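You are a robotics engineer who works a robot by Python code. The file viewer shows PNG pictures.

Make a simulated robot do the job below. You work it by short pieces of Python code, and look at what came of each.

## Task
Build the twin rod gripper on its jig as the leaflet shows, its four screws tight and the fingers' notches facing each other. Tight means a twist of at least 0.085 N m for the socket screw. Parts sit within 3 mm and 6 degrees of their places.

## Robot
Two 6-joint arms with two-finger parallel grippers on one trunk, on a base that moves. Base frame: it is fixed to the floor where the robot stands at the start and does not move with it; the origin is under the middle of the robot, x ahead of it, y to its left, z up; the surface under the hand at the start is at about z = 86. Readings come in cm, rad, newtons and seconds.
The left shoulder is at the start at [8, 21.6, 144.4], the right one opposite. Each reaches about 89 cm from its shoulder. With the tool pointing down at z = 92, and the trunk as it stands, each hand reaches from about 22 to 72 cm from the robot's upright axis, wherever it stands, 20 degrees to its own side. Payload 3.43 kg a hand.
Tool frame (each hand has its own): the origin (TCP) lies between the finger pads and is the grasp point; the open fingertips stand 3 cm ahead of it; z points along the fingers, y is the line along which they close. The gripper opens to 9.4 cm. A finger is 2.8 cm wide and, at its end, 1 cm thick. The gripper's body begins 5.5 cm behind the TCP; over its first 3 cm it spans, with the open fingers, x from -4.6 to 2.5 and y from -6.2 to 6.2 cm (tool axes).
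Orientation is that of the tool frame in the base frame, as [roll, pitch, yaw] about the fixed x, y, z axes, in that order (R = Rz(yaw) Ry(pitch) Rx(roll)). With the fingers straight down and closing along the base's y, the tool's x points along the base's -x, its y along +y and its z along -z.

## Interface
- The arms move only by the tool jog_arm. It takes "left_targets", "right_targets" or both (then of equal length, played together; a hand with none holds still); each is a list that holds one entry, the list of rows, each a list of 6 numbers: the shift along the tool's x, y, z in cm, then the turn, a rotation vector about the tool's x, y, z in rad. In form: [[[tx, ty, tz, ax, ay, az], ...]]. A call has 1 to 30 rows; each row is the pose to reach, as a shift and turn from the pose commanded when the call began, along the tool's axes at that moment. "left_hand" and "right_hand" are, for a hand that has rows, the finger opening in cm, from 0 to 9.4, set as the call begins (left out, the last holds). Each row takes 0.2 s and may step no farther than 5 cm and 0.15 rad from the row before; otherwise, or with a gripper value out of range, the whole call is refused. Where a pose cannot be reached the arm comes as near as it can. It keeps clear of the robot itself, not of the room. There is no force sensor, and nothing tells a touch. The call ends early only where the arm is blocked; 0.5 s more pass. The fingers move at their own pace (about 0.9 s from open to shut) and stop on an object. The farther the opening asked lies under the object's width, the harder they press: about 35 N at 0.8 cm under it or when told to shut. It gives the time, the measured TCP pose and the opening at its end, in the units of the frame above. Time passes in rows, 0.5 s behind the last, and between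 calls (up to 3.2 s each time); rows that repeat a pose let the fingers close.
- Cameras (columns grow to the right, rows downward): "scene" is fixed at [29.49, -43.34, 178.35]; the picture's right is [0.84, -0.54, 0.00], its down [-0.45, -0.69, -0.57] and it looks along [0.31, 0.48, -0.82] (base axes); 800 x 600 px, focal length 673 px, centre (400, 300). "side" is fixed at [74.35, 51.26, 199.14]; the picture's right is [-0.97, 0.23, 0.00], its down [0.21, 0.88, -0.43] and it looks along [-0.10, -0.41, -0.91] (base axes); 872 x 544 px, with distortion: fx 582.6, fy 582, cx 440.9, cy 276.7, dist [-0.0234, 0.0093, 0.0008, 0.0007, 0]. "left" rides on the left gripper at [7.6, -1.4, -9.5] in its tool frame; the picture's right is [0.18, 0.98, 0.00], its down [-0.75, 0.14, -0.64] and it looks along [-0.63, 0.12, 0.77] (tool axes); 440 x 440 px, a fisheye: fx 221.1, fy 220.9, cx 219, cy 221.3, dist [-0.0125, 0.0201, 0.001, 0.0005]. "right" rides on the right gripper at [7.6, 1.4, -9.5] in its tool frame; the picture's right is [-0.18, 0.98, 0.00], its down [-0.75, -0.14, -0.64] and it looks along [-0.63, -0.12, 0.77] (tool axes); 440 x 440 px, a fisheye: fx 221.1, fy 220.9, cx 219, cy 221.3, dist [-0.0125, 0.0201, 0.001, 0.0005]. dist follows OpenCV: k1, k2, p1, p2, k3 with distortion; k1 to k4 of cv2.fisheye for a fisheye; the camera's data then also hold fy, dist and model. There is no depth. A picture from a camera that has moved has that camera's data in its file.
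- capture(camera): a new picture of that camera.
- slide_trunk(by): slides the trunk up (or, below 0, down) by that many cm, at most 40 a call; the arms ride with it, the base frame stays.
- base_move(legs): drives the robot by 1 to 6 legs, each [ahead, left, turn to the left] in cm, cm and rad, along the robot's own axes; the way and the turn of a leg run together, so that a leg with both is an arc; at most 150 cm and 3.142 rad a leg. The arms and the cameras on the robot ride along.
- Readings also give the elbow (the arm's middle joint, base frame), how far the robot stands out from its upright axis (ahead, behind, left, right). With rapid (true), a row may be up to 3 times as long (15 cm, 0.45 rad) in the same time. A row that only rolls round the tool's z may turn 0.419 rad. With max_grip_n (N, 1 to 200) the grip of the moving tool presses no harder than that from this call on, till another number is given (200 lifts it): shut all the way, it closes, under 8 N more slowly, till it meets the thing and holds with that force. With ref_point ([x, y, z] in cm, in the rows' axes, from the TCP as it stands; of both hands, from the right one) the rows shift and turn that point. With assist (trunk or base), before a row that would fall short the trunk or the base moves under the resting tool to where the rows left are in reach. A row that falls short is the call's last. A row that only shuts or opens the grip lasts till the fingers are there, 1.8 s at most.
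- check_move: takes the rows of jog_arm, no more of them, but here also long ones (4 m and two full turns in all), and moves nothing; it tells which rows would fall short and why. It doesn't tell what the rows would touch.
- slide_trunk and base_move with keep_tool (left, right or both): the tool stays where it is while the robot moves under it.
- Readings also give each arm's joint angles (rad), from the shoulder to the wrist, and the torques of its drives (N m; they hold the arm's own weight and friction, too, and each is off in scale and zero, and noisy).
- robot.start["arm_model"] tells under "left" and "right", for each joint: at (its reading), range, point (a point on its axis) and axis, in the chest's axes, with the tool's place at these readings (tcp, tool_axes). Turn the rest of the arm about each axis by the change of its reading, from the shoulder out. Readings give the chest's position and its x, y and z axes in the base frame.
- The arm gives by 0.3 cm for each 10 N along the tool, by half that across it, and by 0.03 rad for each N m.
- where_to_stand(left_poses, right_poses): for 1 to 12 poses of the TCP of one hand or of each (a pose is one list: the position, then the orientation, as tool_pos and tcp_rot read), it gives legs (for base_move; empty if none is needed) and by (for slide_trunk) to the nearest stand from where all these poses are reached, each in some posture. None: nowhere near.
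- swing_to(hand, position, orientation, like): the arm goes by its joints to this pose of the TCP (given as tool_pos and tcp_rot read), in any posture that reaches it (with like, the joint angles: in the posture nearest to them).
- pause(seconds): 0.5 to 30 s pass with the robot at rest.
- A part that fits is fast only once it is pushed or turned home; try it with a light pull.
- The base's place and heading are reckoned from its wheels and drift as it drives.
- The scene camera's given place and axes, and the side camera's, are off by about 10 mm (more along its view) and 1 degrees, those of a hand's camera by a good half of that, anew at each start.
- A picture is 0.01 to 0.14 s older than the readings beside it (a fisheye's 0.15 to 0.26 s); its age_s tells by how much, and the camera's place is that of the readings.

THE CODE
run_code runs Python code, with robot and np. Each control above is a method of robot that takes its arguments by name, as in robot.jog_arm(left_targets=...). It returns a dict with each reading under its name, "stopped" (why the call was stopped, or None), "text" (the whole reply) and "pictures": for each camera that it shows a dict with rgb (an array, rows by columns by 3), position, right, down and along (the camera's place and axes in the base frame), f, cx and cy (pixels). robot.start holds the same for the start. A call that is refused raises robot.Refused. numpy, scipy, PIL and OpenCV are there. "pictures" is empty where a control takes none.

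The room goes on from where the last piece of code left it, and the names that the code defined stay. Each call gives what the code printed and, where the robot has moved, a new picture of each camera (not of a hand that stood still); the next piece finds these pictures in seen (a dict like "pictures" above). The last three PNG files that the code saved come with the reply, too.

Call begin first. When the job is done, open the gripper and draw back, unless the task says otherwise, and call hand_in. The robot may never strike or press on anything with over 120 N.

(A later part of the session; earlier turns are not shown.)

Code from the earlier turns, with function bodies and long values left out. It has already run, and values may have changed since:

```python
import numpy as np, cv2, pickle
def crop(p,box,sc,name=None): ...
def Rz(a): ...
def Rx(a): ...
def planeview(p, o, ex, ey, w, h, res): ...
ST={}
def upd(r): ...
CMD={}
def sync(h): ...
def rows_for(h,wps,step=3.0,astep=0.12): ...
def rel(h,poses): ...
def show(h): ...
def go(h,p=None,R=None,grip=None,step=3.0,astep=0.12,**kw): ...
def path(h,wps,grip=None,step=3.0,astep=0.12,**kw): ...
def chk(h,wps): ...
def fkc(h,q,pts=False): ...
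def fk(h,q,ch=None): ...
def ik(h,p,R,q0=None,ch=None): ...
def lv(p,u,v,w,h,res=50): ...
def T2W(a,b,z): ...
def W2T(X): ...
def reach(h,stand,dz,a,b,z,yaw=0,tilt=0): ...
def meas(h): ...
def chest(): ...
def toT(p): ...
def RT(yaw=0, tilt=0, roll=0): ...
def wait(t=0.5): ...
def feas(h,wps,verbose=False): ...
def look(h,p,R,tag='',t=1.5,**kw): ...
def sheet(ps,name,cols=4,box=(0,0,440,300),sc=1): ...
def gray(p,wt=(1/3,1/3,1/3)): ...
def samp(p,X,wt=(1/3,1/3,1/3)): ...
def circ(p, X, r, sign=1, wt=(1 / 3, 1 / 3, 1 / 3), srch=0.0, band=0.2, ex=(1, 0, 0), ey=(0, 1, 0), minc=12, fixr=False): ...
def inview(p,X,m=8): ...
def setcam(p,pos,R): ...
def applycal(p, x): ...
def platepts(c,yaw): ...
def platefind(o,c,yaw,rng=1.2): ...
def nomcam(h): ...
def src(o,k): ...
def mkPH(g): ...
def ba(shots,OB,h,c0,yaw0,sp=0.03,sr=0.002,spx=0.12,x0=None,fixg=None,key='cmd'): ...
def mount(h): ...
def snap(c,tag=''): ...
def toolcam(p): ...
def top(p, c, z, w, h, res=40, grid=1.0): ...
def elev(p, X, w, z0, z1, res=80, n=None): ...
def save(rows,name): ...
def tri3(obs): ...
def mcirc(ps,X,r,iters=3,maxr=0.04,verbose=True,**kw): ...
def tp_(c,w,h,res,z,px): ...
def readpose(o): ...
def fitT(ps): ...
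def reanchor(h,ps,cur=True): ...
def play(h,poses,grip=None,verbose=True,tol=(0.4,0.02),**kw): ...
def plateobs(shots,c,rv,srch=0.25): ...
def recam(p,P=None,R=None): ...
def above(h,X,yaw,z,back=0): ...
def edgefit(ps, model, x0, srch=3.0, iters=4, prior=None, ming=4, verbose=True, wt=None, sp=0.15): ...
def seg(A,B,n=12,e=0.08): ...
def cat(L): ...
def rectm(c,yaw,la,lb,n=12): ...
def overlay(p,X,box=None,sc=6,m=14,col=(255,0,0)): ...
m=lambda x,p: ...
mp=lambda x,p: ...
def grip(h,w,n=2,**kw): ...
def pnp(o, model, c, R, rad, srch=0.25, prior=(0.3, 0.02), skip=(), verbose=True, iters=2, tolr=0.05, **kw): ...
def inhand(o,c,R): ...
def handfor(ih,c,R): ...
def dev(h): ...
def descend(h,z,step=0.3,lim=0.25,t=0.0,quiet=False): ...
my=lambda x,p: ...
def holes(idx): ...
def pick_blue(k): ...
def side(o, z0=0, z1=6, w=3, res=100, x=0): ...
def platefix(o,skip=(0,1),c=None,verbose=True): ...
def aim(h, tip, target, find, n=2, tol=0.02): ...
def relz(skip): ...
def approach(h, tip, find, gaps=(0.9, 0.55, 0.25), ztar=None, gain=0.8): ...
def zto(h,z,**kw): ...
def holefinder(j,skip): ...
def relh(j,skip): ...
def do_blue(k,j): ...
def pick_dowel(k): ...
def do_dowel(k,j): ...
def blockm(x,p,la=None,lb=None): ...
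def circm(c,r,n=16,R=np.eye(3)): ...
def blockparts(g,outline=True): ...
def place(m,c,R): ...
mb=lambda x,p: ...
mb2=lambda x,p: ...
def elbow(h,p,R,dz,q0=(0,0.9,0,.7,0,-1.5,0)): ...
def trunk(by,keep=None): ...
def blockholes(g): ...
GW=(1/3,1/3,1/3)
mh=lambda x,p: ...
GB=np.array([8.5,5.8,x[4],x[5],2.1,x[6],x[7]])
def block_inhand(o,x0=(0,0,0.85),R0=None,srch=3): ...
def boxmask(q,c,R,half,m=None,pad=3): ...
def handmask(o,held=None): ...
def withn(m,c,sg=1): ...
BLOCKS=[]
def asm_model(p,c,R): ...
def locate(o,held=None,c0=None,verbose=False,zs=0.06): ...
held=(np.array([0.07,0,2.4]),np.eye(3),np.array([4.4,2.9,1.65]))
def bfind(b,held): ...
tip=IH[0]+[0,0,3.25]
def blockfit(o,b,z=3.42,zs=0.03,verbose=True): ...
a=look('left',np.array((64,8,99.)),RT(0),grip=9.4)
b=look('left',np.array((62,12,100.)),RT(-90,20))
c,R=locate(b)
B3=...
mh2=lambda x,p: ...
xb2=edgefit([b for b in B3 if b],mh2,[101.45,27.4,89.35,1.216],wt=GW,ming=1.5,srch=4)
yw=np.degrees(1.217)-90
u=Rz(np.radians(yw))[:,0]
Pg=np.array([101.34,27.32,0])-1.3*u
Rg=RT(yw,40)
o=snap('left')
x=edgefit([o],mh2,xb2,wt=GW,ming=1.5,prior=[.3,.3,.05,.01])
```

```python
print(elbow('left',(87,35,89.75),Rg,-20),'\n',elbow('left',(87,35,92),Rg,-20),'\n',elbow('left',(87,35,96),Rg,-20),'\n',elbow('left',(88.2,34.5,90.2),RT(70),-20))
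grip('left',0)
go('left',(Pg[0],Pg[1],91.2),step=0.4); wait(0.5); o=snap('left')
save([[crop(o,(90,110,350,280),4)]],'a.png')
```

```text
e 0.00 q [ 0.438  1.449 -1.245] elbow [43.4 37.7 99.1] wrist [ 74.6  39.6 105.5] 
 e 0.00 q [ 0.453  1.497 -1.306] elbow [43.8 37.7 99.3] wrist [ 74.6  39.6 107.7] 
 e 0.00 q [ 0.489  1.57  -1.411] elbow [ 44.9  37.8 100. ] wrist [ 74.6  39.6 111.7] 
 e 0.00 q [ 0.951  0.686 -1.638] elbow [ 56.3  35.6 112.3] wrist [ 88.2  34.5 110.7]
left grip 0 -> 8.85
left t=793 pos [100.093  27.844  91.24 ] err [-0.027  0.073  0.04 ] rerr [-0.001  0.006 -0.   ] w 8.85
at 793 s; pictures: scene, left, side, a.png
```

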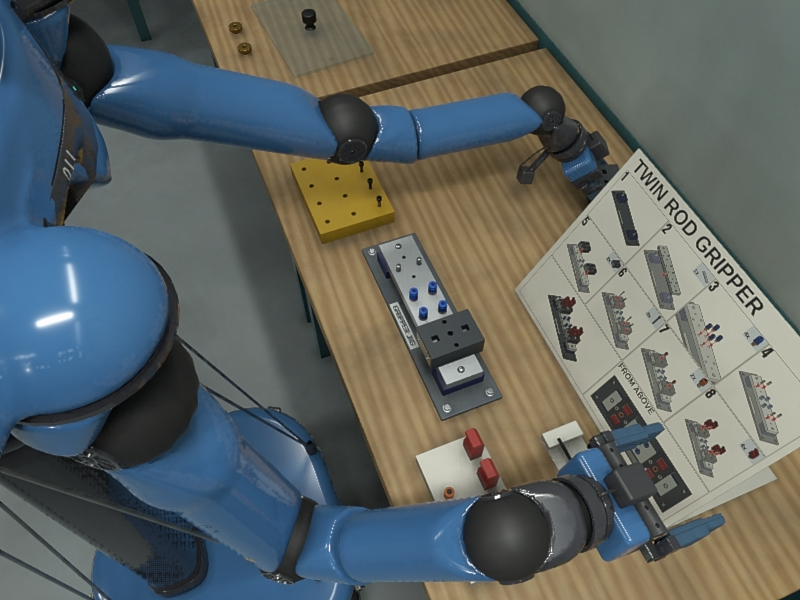

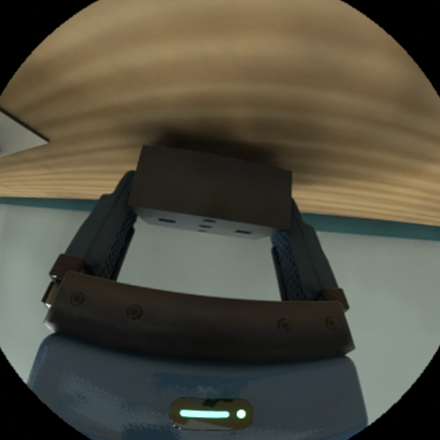

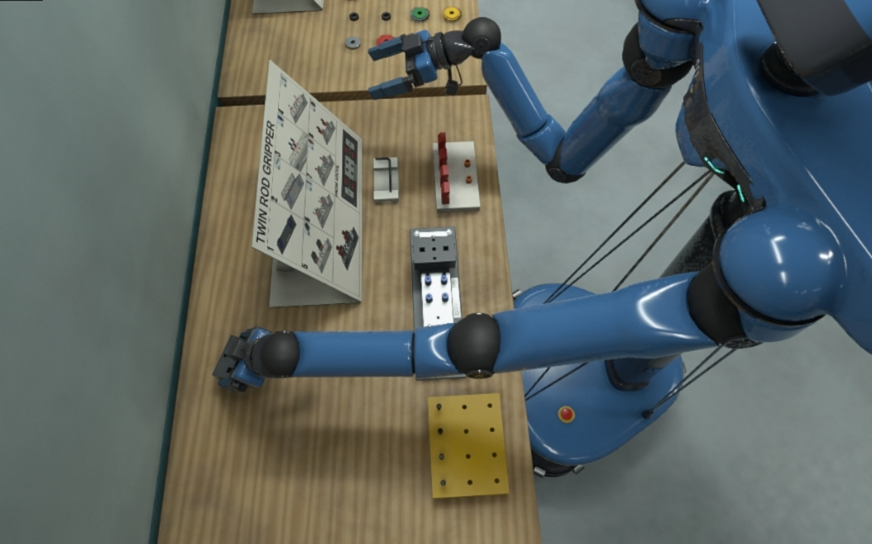

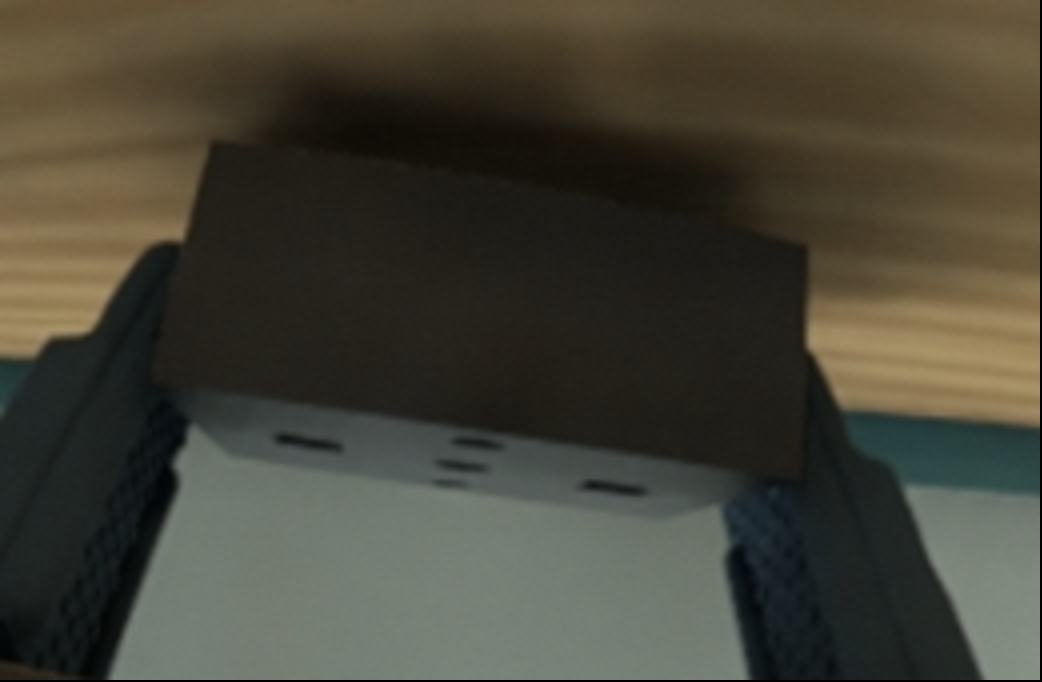

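```python
go('left',(87.5,35,91.2),step=1.5); wait(0.5); o=snap('left')
descend('left',89.7,0.3,0.2)
grip('left',9.4)
go('left',(87.5,35,96),step=1)
save([[crop(o,(90,110,350,280),3)]],'a.png')
```

```text
left t=796 pos [87.42  35.255 91.06 ] err [-0.08   0.255 -0.14 ] rerr [-0.001  0.002  0.001] w 8.85
z 90.90 [ 0.019  0.141 -0.075] [-0.241  0.13   0.165] [26.36 13.09  1.15]
z 90.60 [-0.034  0.108  0.065] [-0.221  0.118  0.09 ] [26.11 13.42  1.27]
z 90.30 [-0.164  0.085 -0.079] [-0.25   0.076  0.143] [26.76 13.67  1.27]
z 90.00 [-0.175  0.172 -0.078] [-0.401 -0.043  0.099] [26.5  13.05  1.26]
z 89.70 [-0.114  0.074  0.095] [-0.326 -0.04   0.066] [25.5  12.28  1.  ]
left grip 9.4 -> 9.42
left t=803 pos [87.261 35.065 96.06 ] err [-0.239  0.065  0.06 ] rerr [-0.003 -0.001  0.001] w 9.42
at 803 s; pictures: scene, left, side, a.png
```

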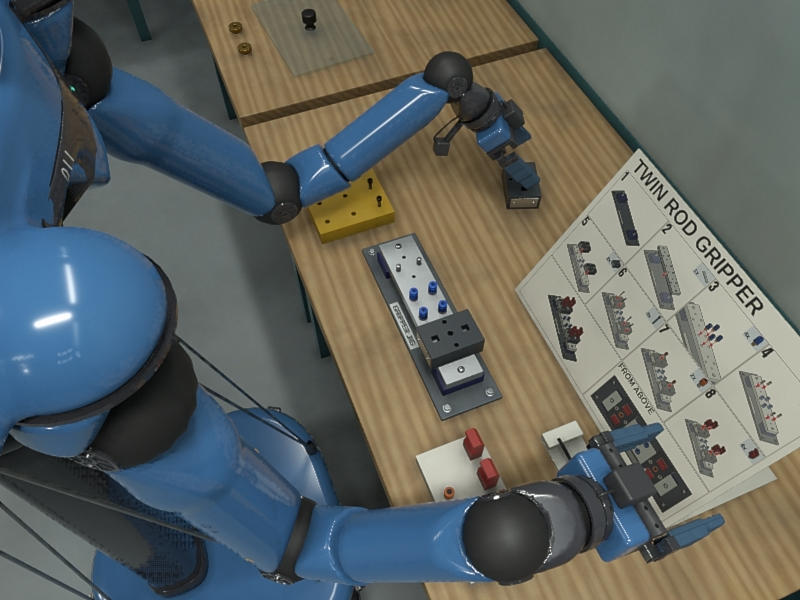

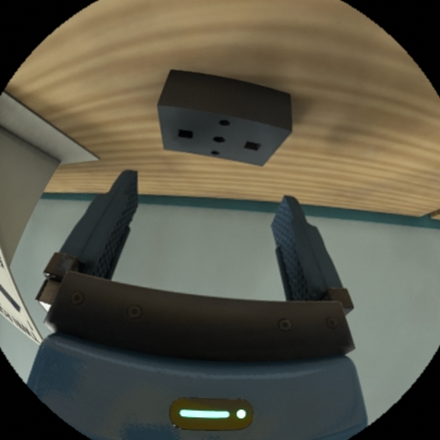

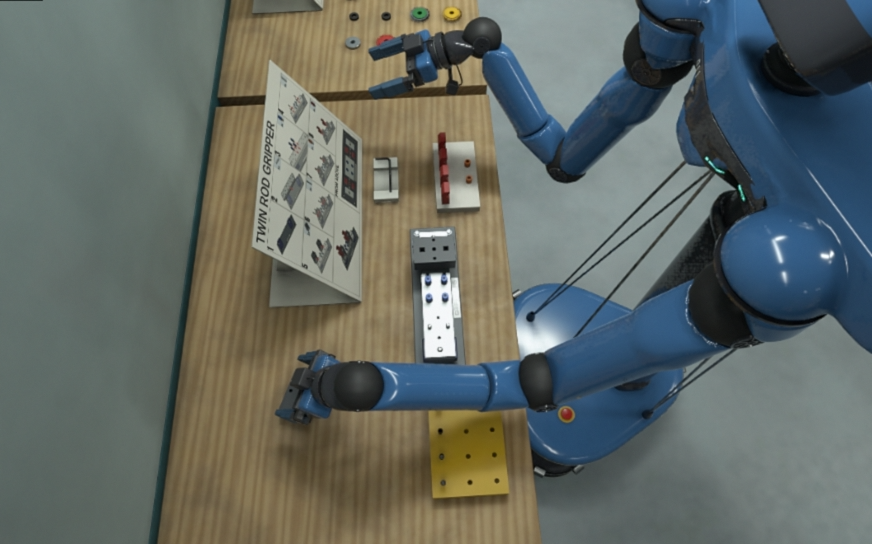

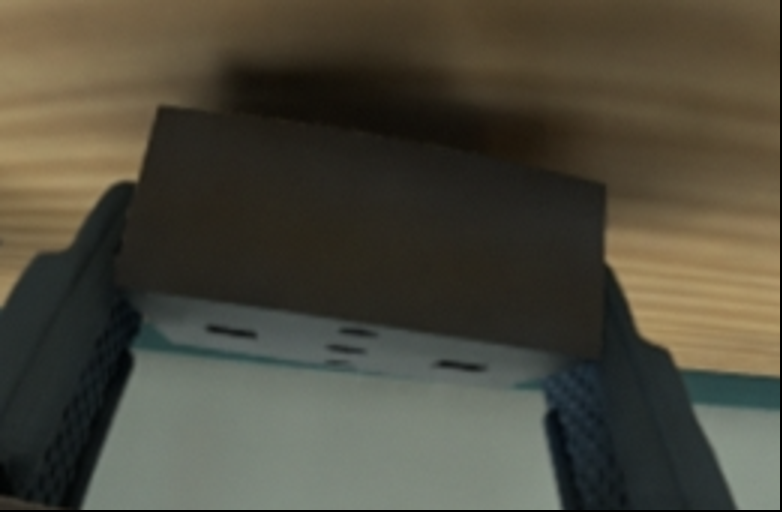

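```python
path('left',[(np.array((88.5,34.5,97.)),RT(0,5)),(np.array((88.5,34.5,96.)),RT(69.7))]); wait(1.2); o=snap('left')
x=edgefit([o],mh2,[88.7,34.55,89.35,1.217],wt=GW,ming=1.5,prior=[.5,.5,.03,.05],srch=5,iters=5)
Rg=RT(np.degrees(x[3]))
go('left',(x[0],x[1],93.5),Rg,grip=7.2,verbose=False,step=1); wait(1); o=snap('left')
x=edgefit([o],mh2,x,wt=GW,ming=1.5,prior=[.5,.5,.03,.05]); print(o['R'].T@(x[:3]-o['P']))
assert ST['eres'].size>55 and np.median(np.abs(ST['eres']))<0.3
go('left',(x[0],x[1],90.2),step=0.8); wait(0.5)
grip('left',0)
go('left',(x[0],x[1],91.5),step=0.4); go('left',(x[0]-2,x[1],96),step=1.5); wait(1.5)
o=snap('left'); IH,im=block_inhand(o); save([[im]],'a.png')
```

```text
left t=807 pos [88.421 34.699 96.09 ] err [-0.079  0.199  0.09 ] rerr [-0.003  0.002 -0.001] w 9.42
fit [88.775 34.557 89.383  1.219] n 69 mad 0.195 in 0.87
fit [88.803 34.522 89.336  1.217] n 70 mad 0.187 in 0.9
[ 0.036 -0.085  4.174]
left t=812 pos [88.791 34.672 90.28 ] err [-0.012  0.15   0.08 ] rerr [-0.001  0.001 -0.006] w 7.2
left grip 0 -> 5.75
left t=815 pos [88.774 34.771 91.45 ] err [-0.029  0.249 -0.05 ] rerr [ 0.001  0.005 -0.001] w 5.75
left t=816 pos [86.543 34.696 96.06 ] err [-0.26   0.174  0.06 ] rerr [ 0.001  0.005 -0.001] w 5.75
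fit [ 0.111 -0.003  0.792 -0.002  0.     0.   ] n 70 mad 0.182 in 0.86
at 818 s; pictures: scene, left, side, a.png
```

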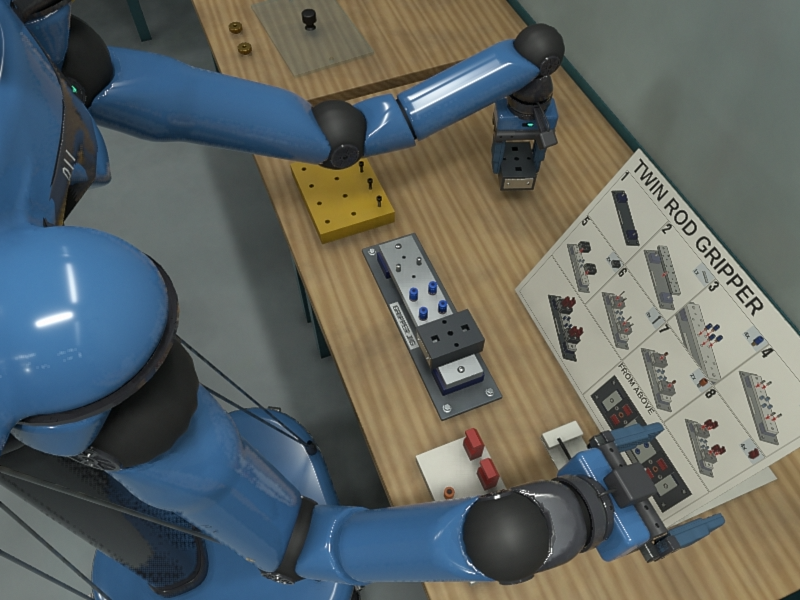

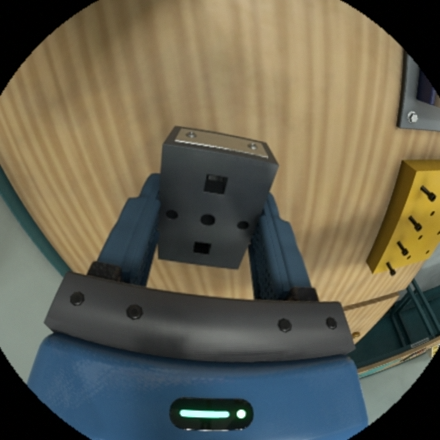

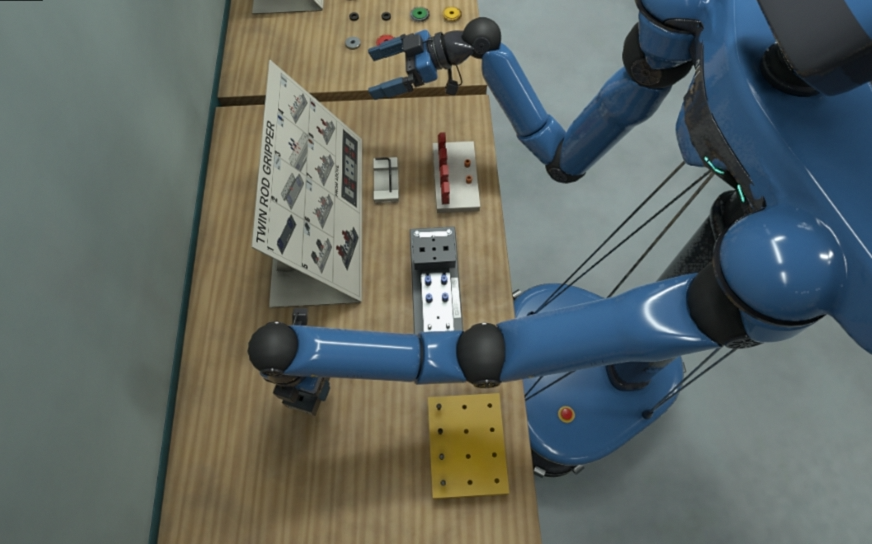

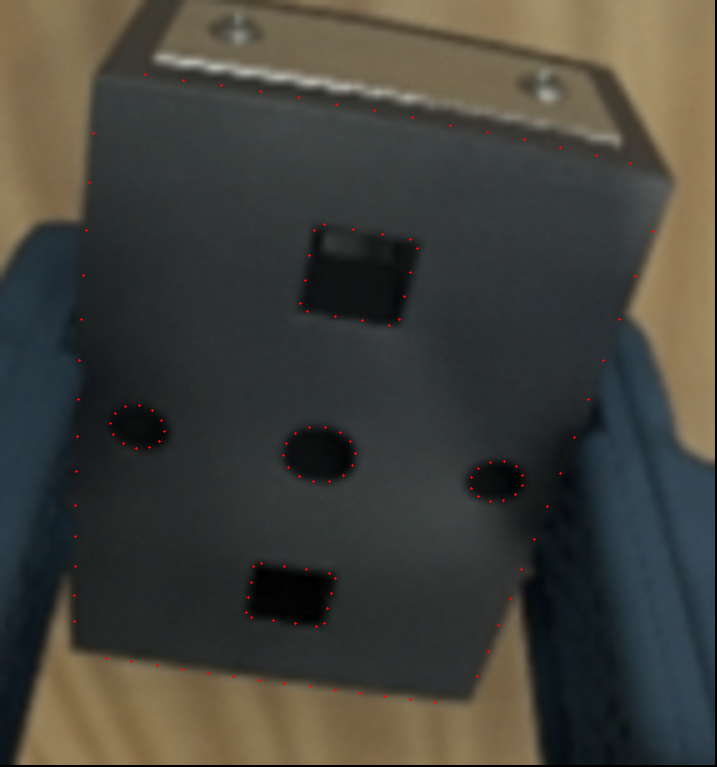

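```python
trunk(20)
wp=[(np.array((78,30,105.)),RT(30)),(np.array((68,25,100.)),RT(0)),(np.array((61.9,23.4,99.)),RT(0))]
assert feas('left',wp); path('left',wp,step=2.5); wait(1.5)
o=snap('left'); IH2,im=block_inhand(o,IH[0]); print(readpose(o)[0]-o['cp'])
c,R=locate(o,held,verbose=True,zs=0.2); PC=c.copy()
tip=np.array([0.035,0,0.885+3.35])
go('left',(c[0]+0.035,c[1]+7.8,97.6),RT(0.1),step=1,verbose=False)
approach('left',tip,bfind(7.8,held),gaps=(2.3,1.95,1.65),ztar=PC[2])
descend('left',PC[2]+4.235-0.45,0.2,0.3)
wait(.7); o=snap('left'); print(bfind(7.8,held)(o)-(o['P']+o['R']@tip))
```

```text
None ['trunk travel left (down, up): [-83.4, 0.6]']
chest [ 16.967  14.98  150.19 ] 19.74000000000001
left t=823 pos [ 86.598  34.614 115.95 ] err [-0.205  0.092 -0.05 ] rerr [ 0.001  0.005 -0.001] w 5.75
right t=823 pos [ 69.84  -24.954 130.01 ] err [-0.16   0.046  0.01 ] rerr [-0.001  0.003 -0.003] w 9.42
left t=826 pos [61.797 23.515 98.98 ] err [-0.103  0.115 -0.02 ] rerr [0.002 0.    0.   ] w 5.75
fit [ 0.068 -0.006  0.837 -0.     0.001  0.002] n 70 mad 0.209 in 0.89
[-0.116  0.155  0.021]
fit [62.057 15.517 90.483  0.001 -0.001 -0.002] n 103 mad 0.074 in 0.99
 aim [ 0.034 -0.024 -2.334]
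 aim [-0.01  -0.019 -1.947]
 aim [ 0.055 -0.068 -1.663]
z 96.12 [-0.169  0.113  0.039] [ 0.178  0.186 -0.098] [16.12 10.88  0.09]
z 95.92 [-0.099  0.172  0.086] [ 0.075  0.01  -0.057] [17.33 11.58  0.05]
z 95.72 [-0.169  0.129 -0.013] [ 0.117  0.2   -0.084] [17.69 11.66  0.08]
z 95.52 [-0.113  0.111  0.108] [ 0.058  0.106 -0.088] [16.15 11.17  0.06]
z 95.32 [-0.106  0.162  0.039] [ 0.091  0.165 -0.147] [17.9  11.44  0.1 ]
z 95.12 [-0.21   0.22   0.055] [0.061 0.026 0.072] [16.67 11.38  0.14]
z 94.92 [-0.162  0.156  0.092] [ 0.059  0.059 -0.109] [17.48 11.41  0.08]
z 94.72 [-0.167  0.068  0.056] [0.184 0.019 0.027] [15.72 11.43  0.23]
z 94.52 [-0.189  0.084  0.256] [ 0.162  0.011 -0.109] [14.44  8.75 -0.17]
z 94.32 [-0.207  0.082  0.458] [ 0.166 -0.011 -0.097] [10.25  6.86  0.13]
held up at 94.78
[ 0.001  0.067 -0.035]
at 841 s; pictures: scene, right, left, side
```

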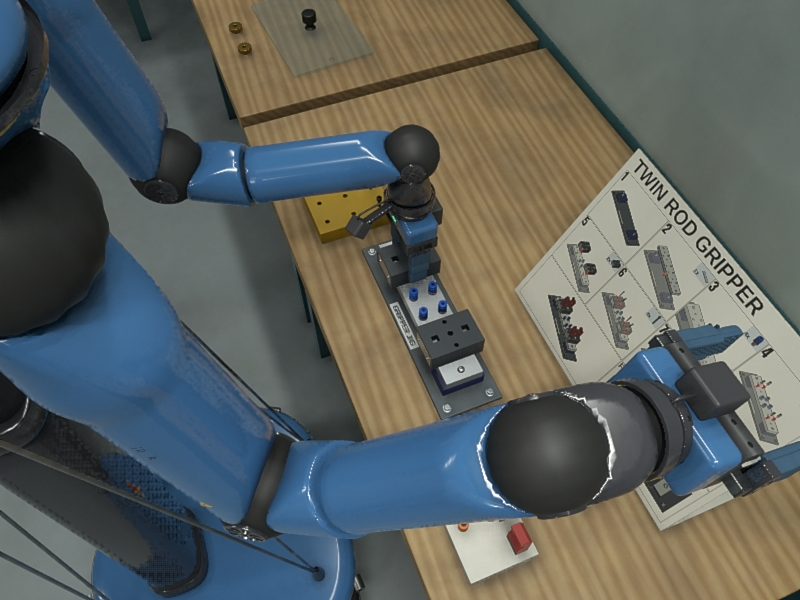

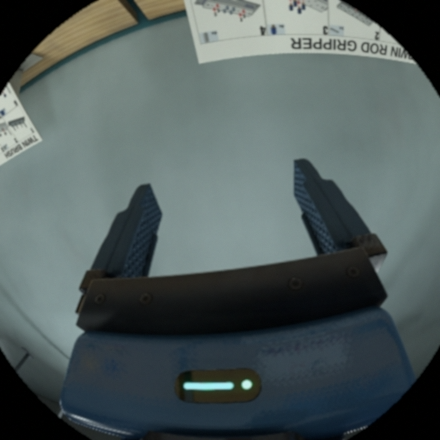

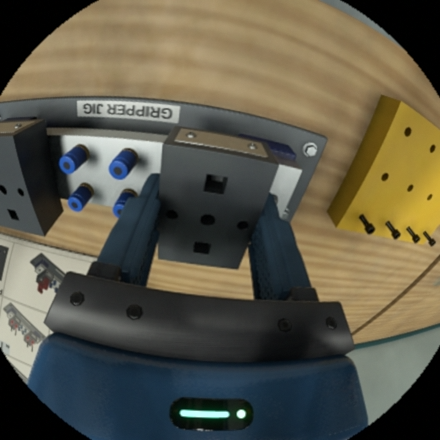

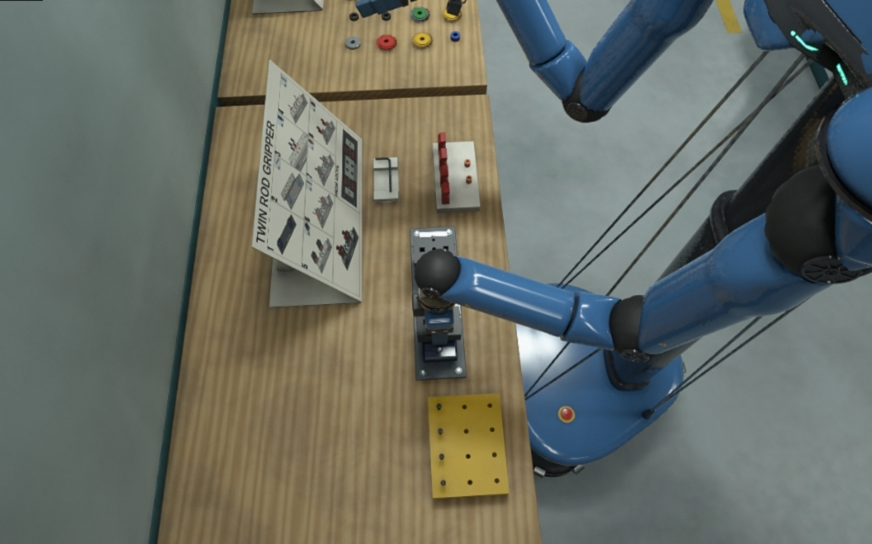

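```python
zto('left',94.75); grip('left',6.7)
go('left',(*CMD['left'][0][:2],99),step=1,verbose=False)
BLOCKS.append(7.8)
A=[look('left',np.array(p,float),R,grip=9.4) for p,R in [((64,23,99.),RT(0)),((66,15.6,99.),RT(0)),((66,8,99.),RT(0)),((62,24,99.),RT(-45))]]
Y4=[look('left',np.array(p,float),R,'yel') for p,R in [((70,40,97),RT(0)),((70,50,96),RT(0)),((65,45,96),RT(0)),((64,45,97),RT(0,28)),((63,46,97),RT(90)),((63,45,97),RT(-90))]]
reanchor('left',A+Y4)
PC=np.array([61.9,15.62,90.52])
cs=[locate(o,verbose=True,zs=0.2)[0] for o in A]; PC=np.mean(cs,0); print(PC)
for o,b in ((A[0],7.8),(A[1],7.8),(A[3],7.8),(A[1],-7.8),(A[2],-7.8)): blockfit(o,b,3.35,0.03)
SC=[mcirc([Y4[i] for i in (0,1,2,4,5)],(62.75,b,90.7),0.43,wt=(.5,.5,0),band=0.2,maxr=0.06) for b in (52.39,47.87,43.36,38.84)]
def boost(im,g=0.45): return (255*(np.array(im)/255.)**g).astype(np.uint8)
save([[boost(top(Y4[0],(62.78,38.84),90.7,2.4,2.4,120,.5)),boost(top(Y4[1],(62.78,47.87),90.7,2.4,2.4,120,.5)),boost(top(Y4[1],(62.78,52.39),90.7,2.4,2.4,120,.5)),boost(top(Y4[0],(62.78,43.36),90.7,2.4,2.4,120,.5))],[boost(elev(Y4[3],(62.78,b,0),3,88,92,120)) for b in (43.36,47.87,38.84)]],'a.png')
```

```text
left grip 6.7 -> 6.67
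anchor: turn [-0.05   0.066  0.045] shift [-0.183  0.099  0.029] scatter [0.075 0.06  0.061 0.191 0.251 0.228]
fit [61.99  15.525 90.559  0.     0.001 -0.003] n 134 mad 0.088 in 0.99
fit [61.925 15.583 90.559  0.001 -0.    -0.002] n 145 mad 0.104 in 0.98
fit [61.965 15.59  90.535  0.    -0.001 -0.003] n 132 mad 0.097 in 0.98
fit [61.824 15.654 90.627  0.     0.001 -0.005] n 77 mad 0.08 in 1.0
[61.926 15.588 90.57 ]
fit [-0.003  7.739  3.406 -0.   ] n 67 mad 0.135 in 0.91
fit [0.015 7.736 3.388 0.003] n 68 mad 0.124 in 0.99
fit [0.007 7.732 3.376 0.005] n 70 mad 0.084 in 1.0
fit [ 0.067 -7.818  3.407  0.006] n 70 mad 0.119 in 1.0
fit [ 0.072 -7.843  3.413  0.007] n 66 mad 0.273 in 0.79
[62.82  52.354 90.77 ] r 0.508 px [0.7, 0.23, 0.2, 0.7, 0.11]
[62.813 47.876 90.667] r 0.52 px [0.51, 0.44, 0.74, 0.36, 0.72]
[62.799 43.37  90.611] r 0.511 px [0.49, 0.85, 0.35, 0.58]
[62.796 38.84  90.756] r 0.515 px [0.39, 0.2, 0.52, 0.14, 0.49]
at 879 s; pictures: scene, left, side, a.png
```

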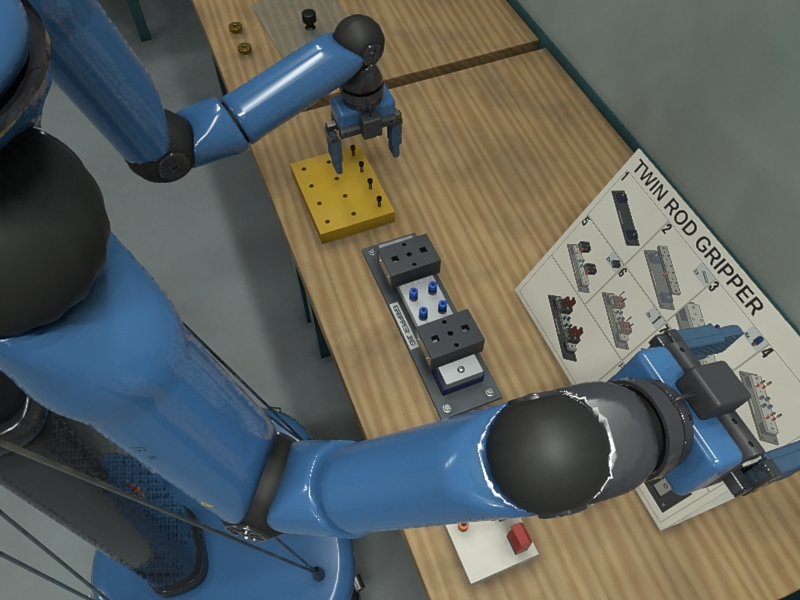

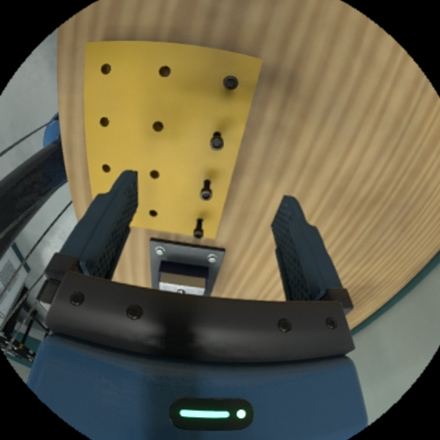

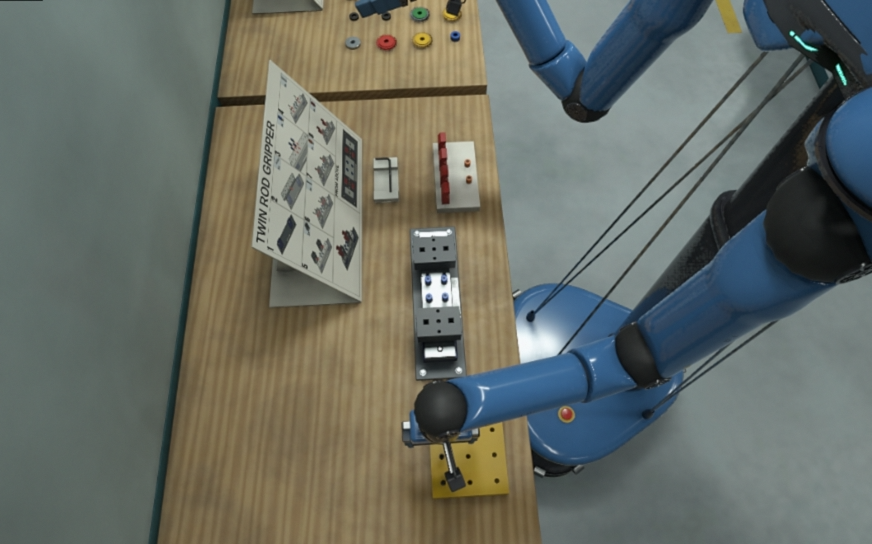

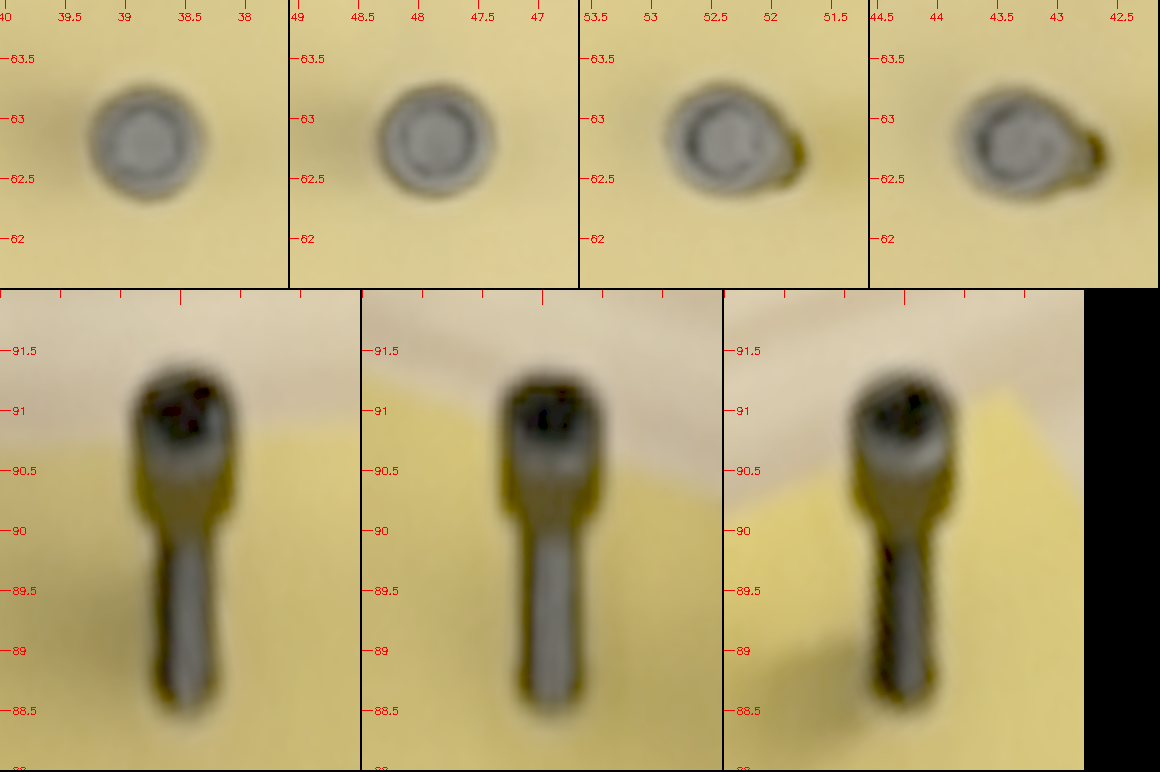

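```python
SCP=[np.array([62.80,b,90.93]) for b in (52.37,47.875,43.365,38.845)]
def pick_screw(k):
    X=SCP[k]
    go('left',(*CMD['left'][0][:2],100),verbose=False)
    go('left',(X[0],X[1],100),RT(0),grip=1.9,verbose=False)
    go('left',(X[0],X[1],95),step=1.5,verbose=False)
    go('left',(X[0],X[1],93.25),step=0.6,verbose=False); wait(1); o0=snap('left')
    w=grip('left',0); o1=snap('left')
    go('left',(X[0],X[1],96.2),step=0.3)
    go('left',(X[0],X[1],102),step=1.5,verbose=False); wait(1); o=snap('left')
    return o,o0,o1
o,o0,o1=pick_screw(3)
save([[boost(side(p,0,9,res=90),.7) for p in (o0,o1,o)]+[boost(crop(o,(170,130,250,260),6),.7)]],'a.png')
```

```text
left grip 0 -> 0.82
left t=890 pos [62.836 38.852 96.29 ] err [0.036 0.007 0.09 ] rerr [ 0.002  0.004 -0.002] w 0.82
at 892 s; pictures: scene, left, side, a.png
```

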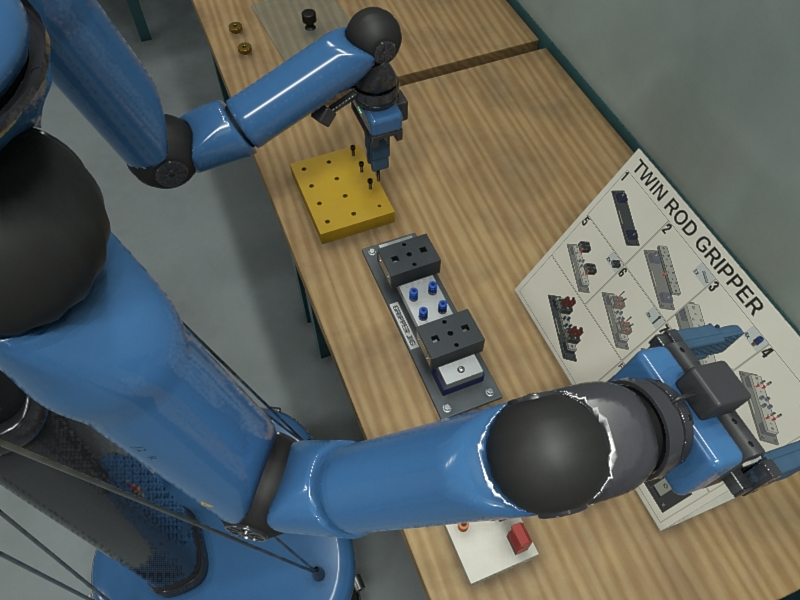

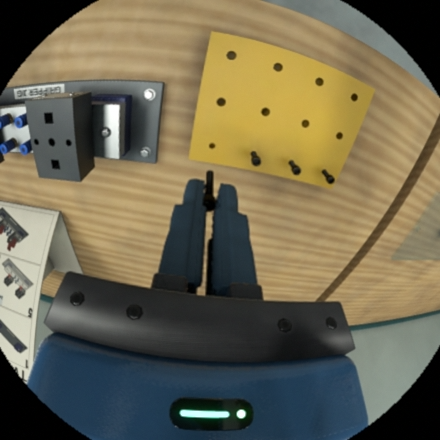

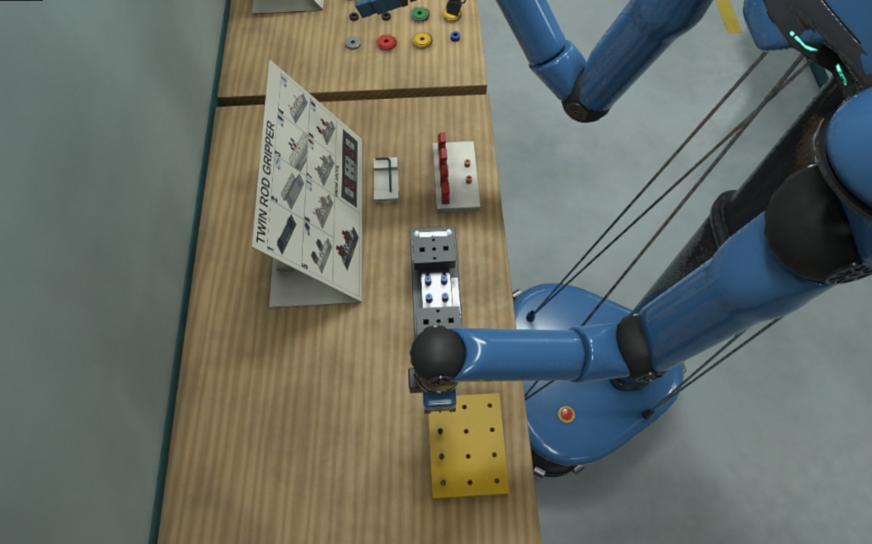

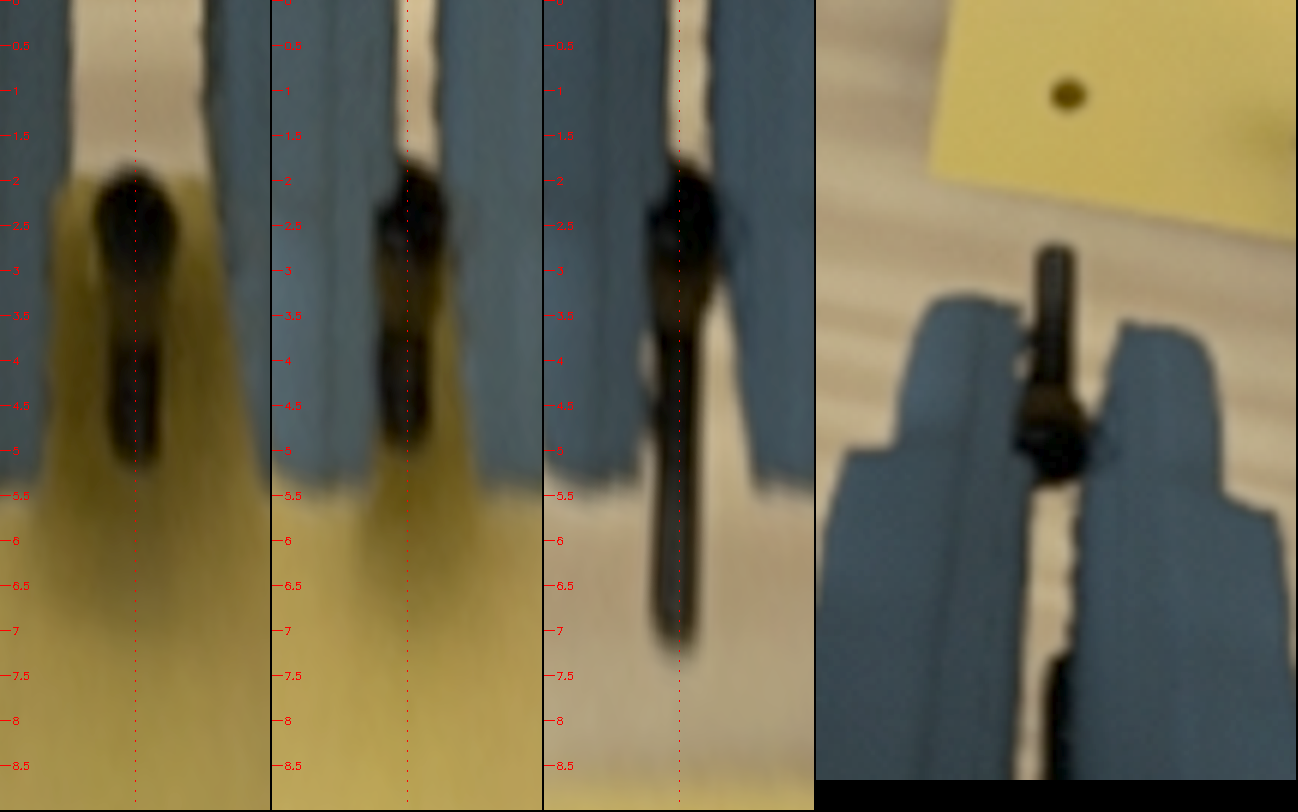

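```python
BK={7.8:np.array([0.005,7.735,3.39,0.003]),-7.8:np.array([0.07,-7.83,3.40,0.006])}
def blockpose(o,b,held=None,verbose=False):
    c,R=locate(o,held); x0=BK[b]
    m=blockholes(GB); ex=ST.get('filled',{}).get(b,[])
    keep=np.ones(len(m[0]),bool)
    for pt,rr in ex: keep&=np.hypot(*(m[0][:,:2]-pt).T)>rr
    m=tuple(k[keep] for k in m)
    x=edgefit([o],lambda x,p: place(m,c+R@x[:3],R@Rz(x[3])),x0,wt=GW,ming=1.5,prior=[.05,.05,.01,.003],verbose=verbose,srch=2,sp=0.3)
    return c+R@x[:3],R@Rz(x[3])
def bhole(b,pt,held=None):
    def f(o):
        c,R=blockpose(o,b,held); return c+R@np.array([pt[0],pt[1],0])
    return f
heldS=(np.array([0,0,4.6]),np.eye(3),np.array([.3,.3,2.3]))
tip=np.array([0.0,-0.04,6.8]); H=PC+[0,7.735+2.1,3.39]
go('left',(H[0],H[1]+0.04,102.3),verbose=False)
o,e=approach('left',tip,bhole(7.8,(0,2.1),heldS),gaps=(1.0,0.6,0.25),ztar=H[2])
save([[boost(crop(o,(140,110,290,250),6),.7)]],'a.png')
descend('left',H[2]+6.8-0.9,0.18,0.22)
```

```text
aim [-0.038 -0.015 -1.034]
 aim [ 0.011 -0.027 -0.616]
 aim [-0.005 -0.027 -0.28 ]
z 100.83 [ 0.086 -0.003  0.027] [ 0.191  0.43  -0.211] [13.83  9.92  0.06]
z 100.65 [0.155 0.051 0.058] [ 0.287  0.363 -0.227] [14.55  9.68  0.15]
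z 100.47 [ 0.119 -0.027  0.011] [ 0.269  0.444 -0.237] [14.19  9.74  0.14]
z 100.29 [ 0.063 -0.061 -0.026] [ 0.207  0.4   -0.134] [14.77  9.58  0.11]
z 100.11 [ 0.097 -0.08   0.01 ] [ 0.188  0.448 -0.248] [14.14  9.83  0.1 ]
z 99.93 [ 0.037  0.002 -0.081] [ 0.185  0.398 -0.149] [15.5   9.9   0.12]
z 99.86 [0.038 0.001 0.01 ] [ 0.182  0.39  -0.154] [14.64 10.13  0.05]
at 903 s; pictures: scene, left, side, a.png
```

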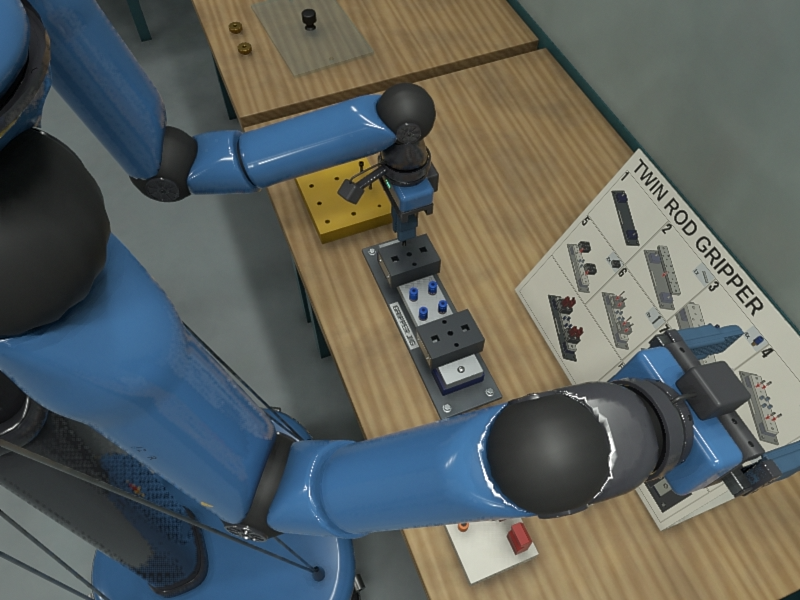

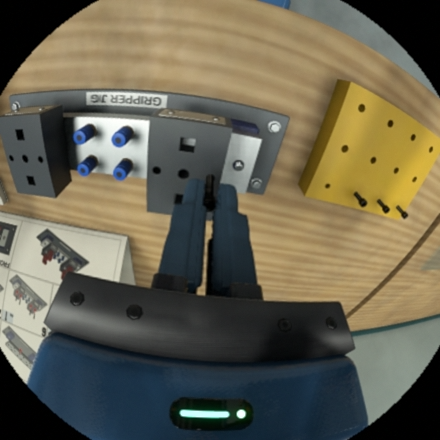

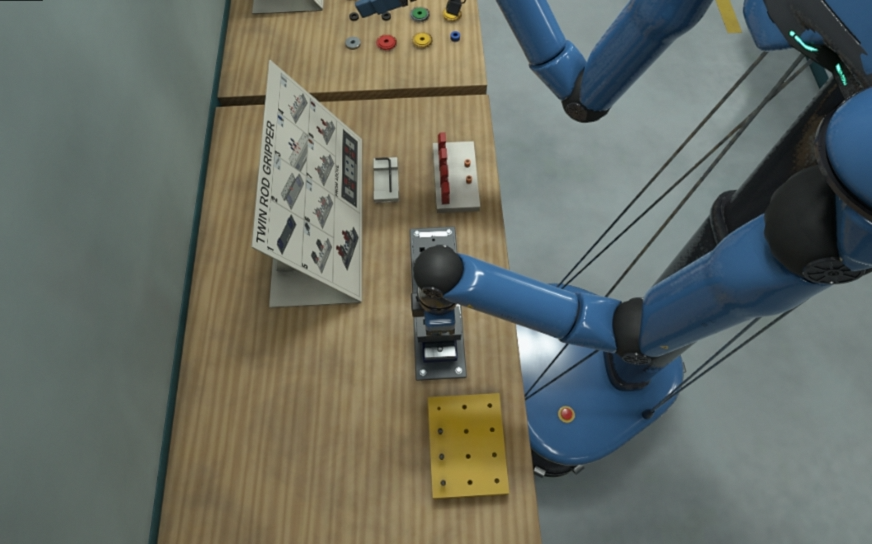

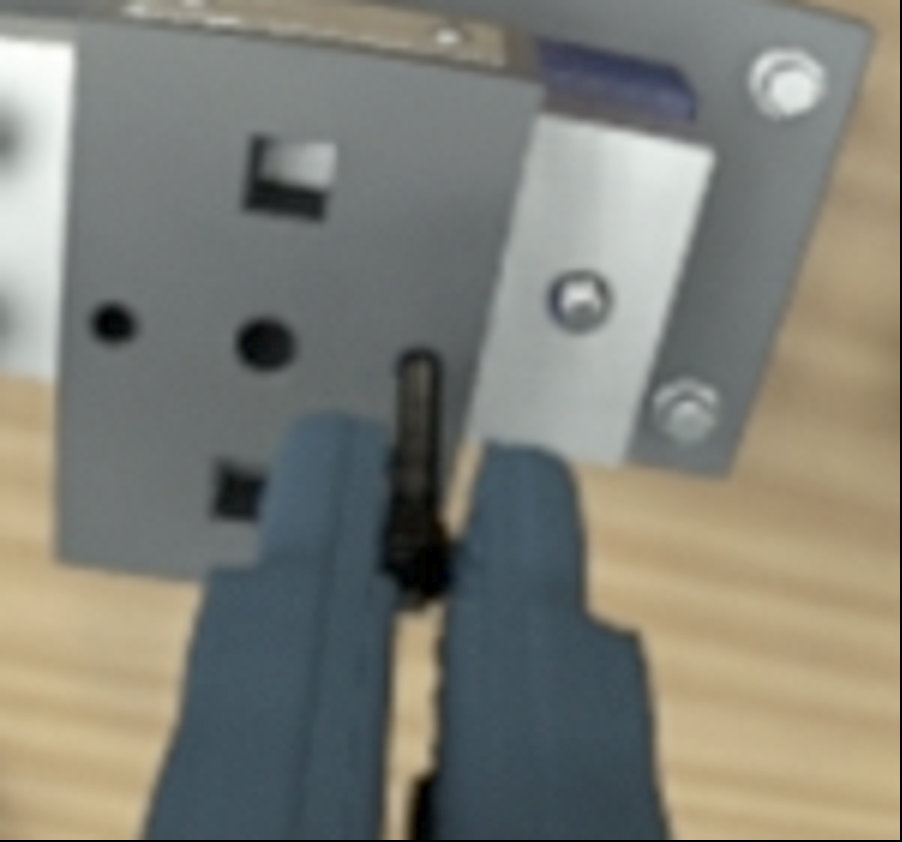

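```python
go('left',CMD['left'][0]+[0,0.02,-0.2],verbose=False)
descend('left',97.7,0.4,0.22)
descend('left',97.0,0.1,0.17)
wait(0.7); o=snap('left'); print('hole in tool',o['R'].T@(bhole(7.8,(0,2.1),heldS)(o)-o['P']))
save([[boost(side(o,0,7,res=90),.6),boost(crop(o,(140,130,290,250),6),.6)]],'a.png')
```

```text
z 99.26 [ 0.112 -0.009 -0.045] [ 0.218  0.451 -0.189] [14.41  9.97  0.11]
z 98.86 [ 0.01   0.096 -0.069] [ 0.194  0.371 -0.197] [13.81  9.78  0.09]
z 98.46 [0.121 0.011 0.031] [ 0.202  0.369 -0.18 ] [14.01 10.12  0.18]
z 98.06 [0.124 0.074 0.031] [ 0.18   0.432 -0.21 ] [13.84 10.08  0.13]
z 97.70 [0.01  0.093 0.017] [ 0.218  0.433 -0.089] [14.94 10.04  0.1 ]
z 97.60 [ 0.113  0.055 -0.108] [ 0.161  0.425 -0.2  ] [14.75 10.1   0.08]
z 97.50 [0.114 0.055 0.008] [ 0.156  0.404 -0.2  ] [14.17  9.85  0.09]
z 97.40 [0.147 0.071 0.012] [ 0.192  0.362 -0.162] [14.96  9.24  0.03]
z 97.30 [ 0.062  0.081 -0.002] [ 0.318  0.496 -0.161] [14.82  9.72  0.12]
z 97.20 [0.062 0.085 0.098] [ 0.312  0.495 -0.167] [14.36  9.95  0.21]
z 97.10 [0.058 0.082 0.197] [ 0.307  0.336 -0.278] [13.83  8.81  0.21]
held up at 97.3
hole in tool [ 0.029 -0.064  3.358]
at 911 s; pictures: scene, left, side, a.png
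```

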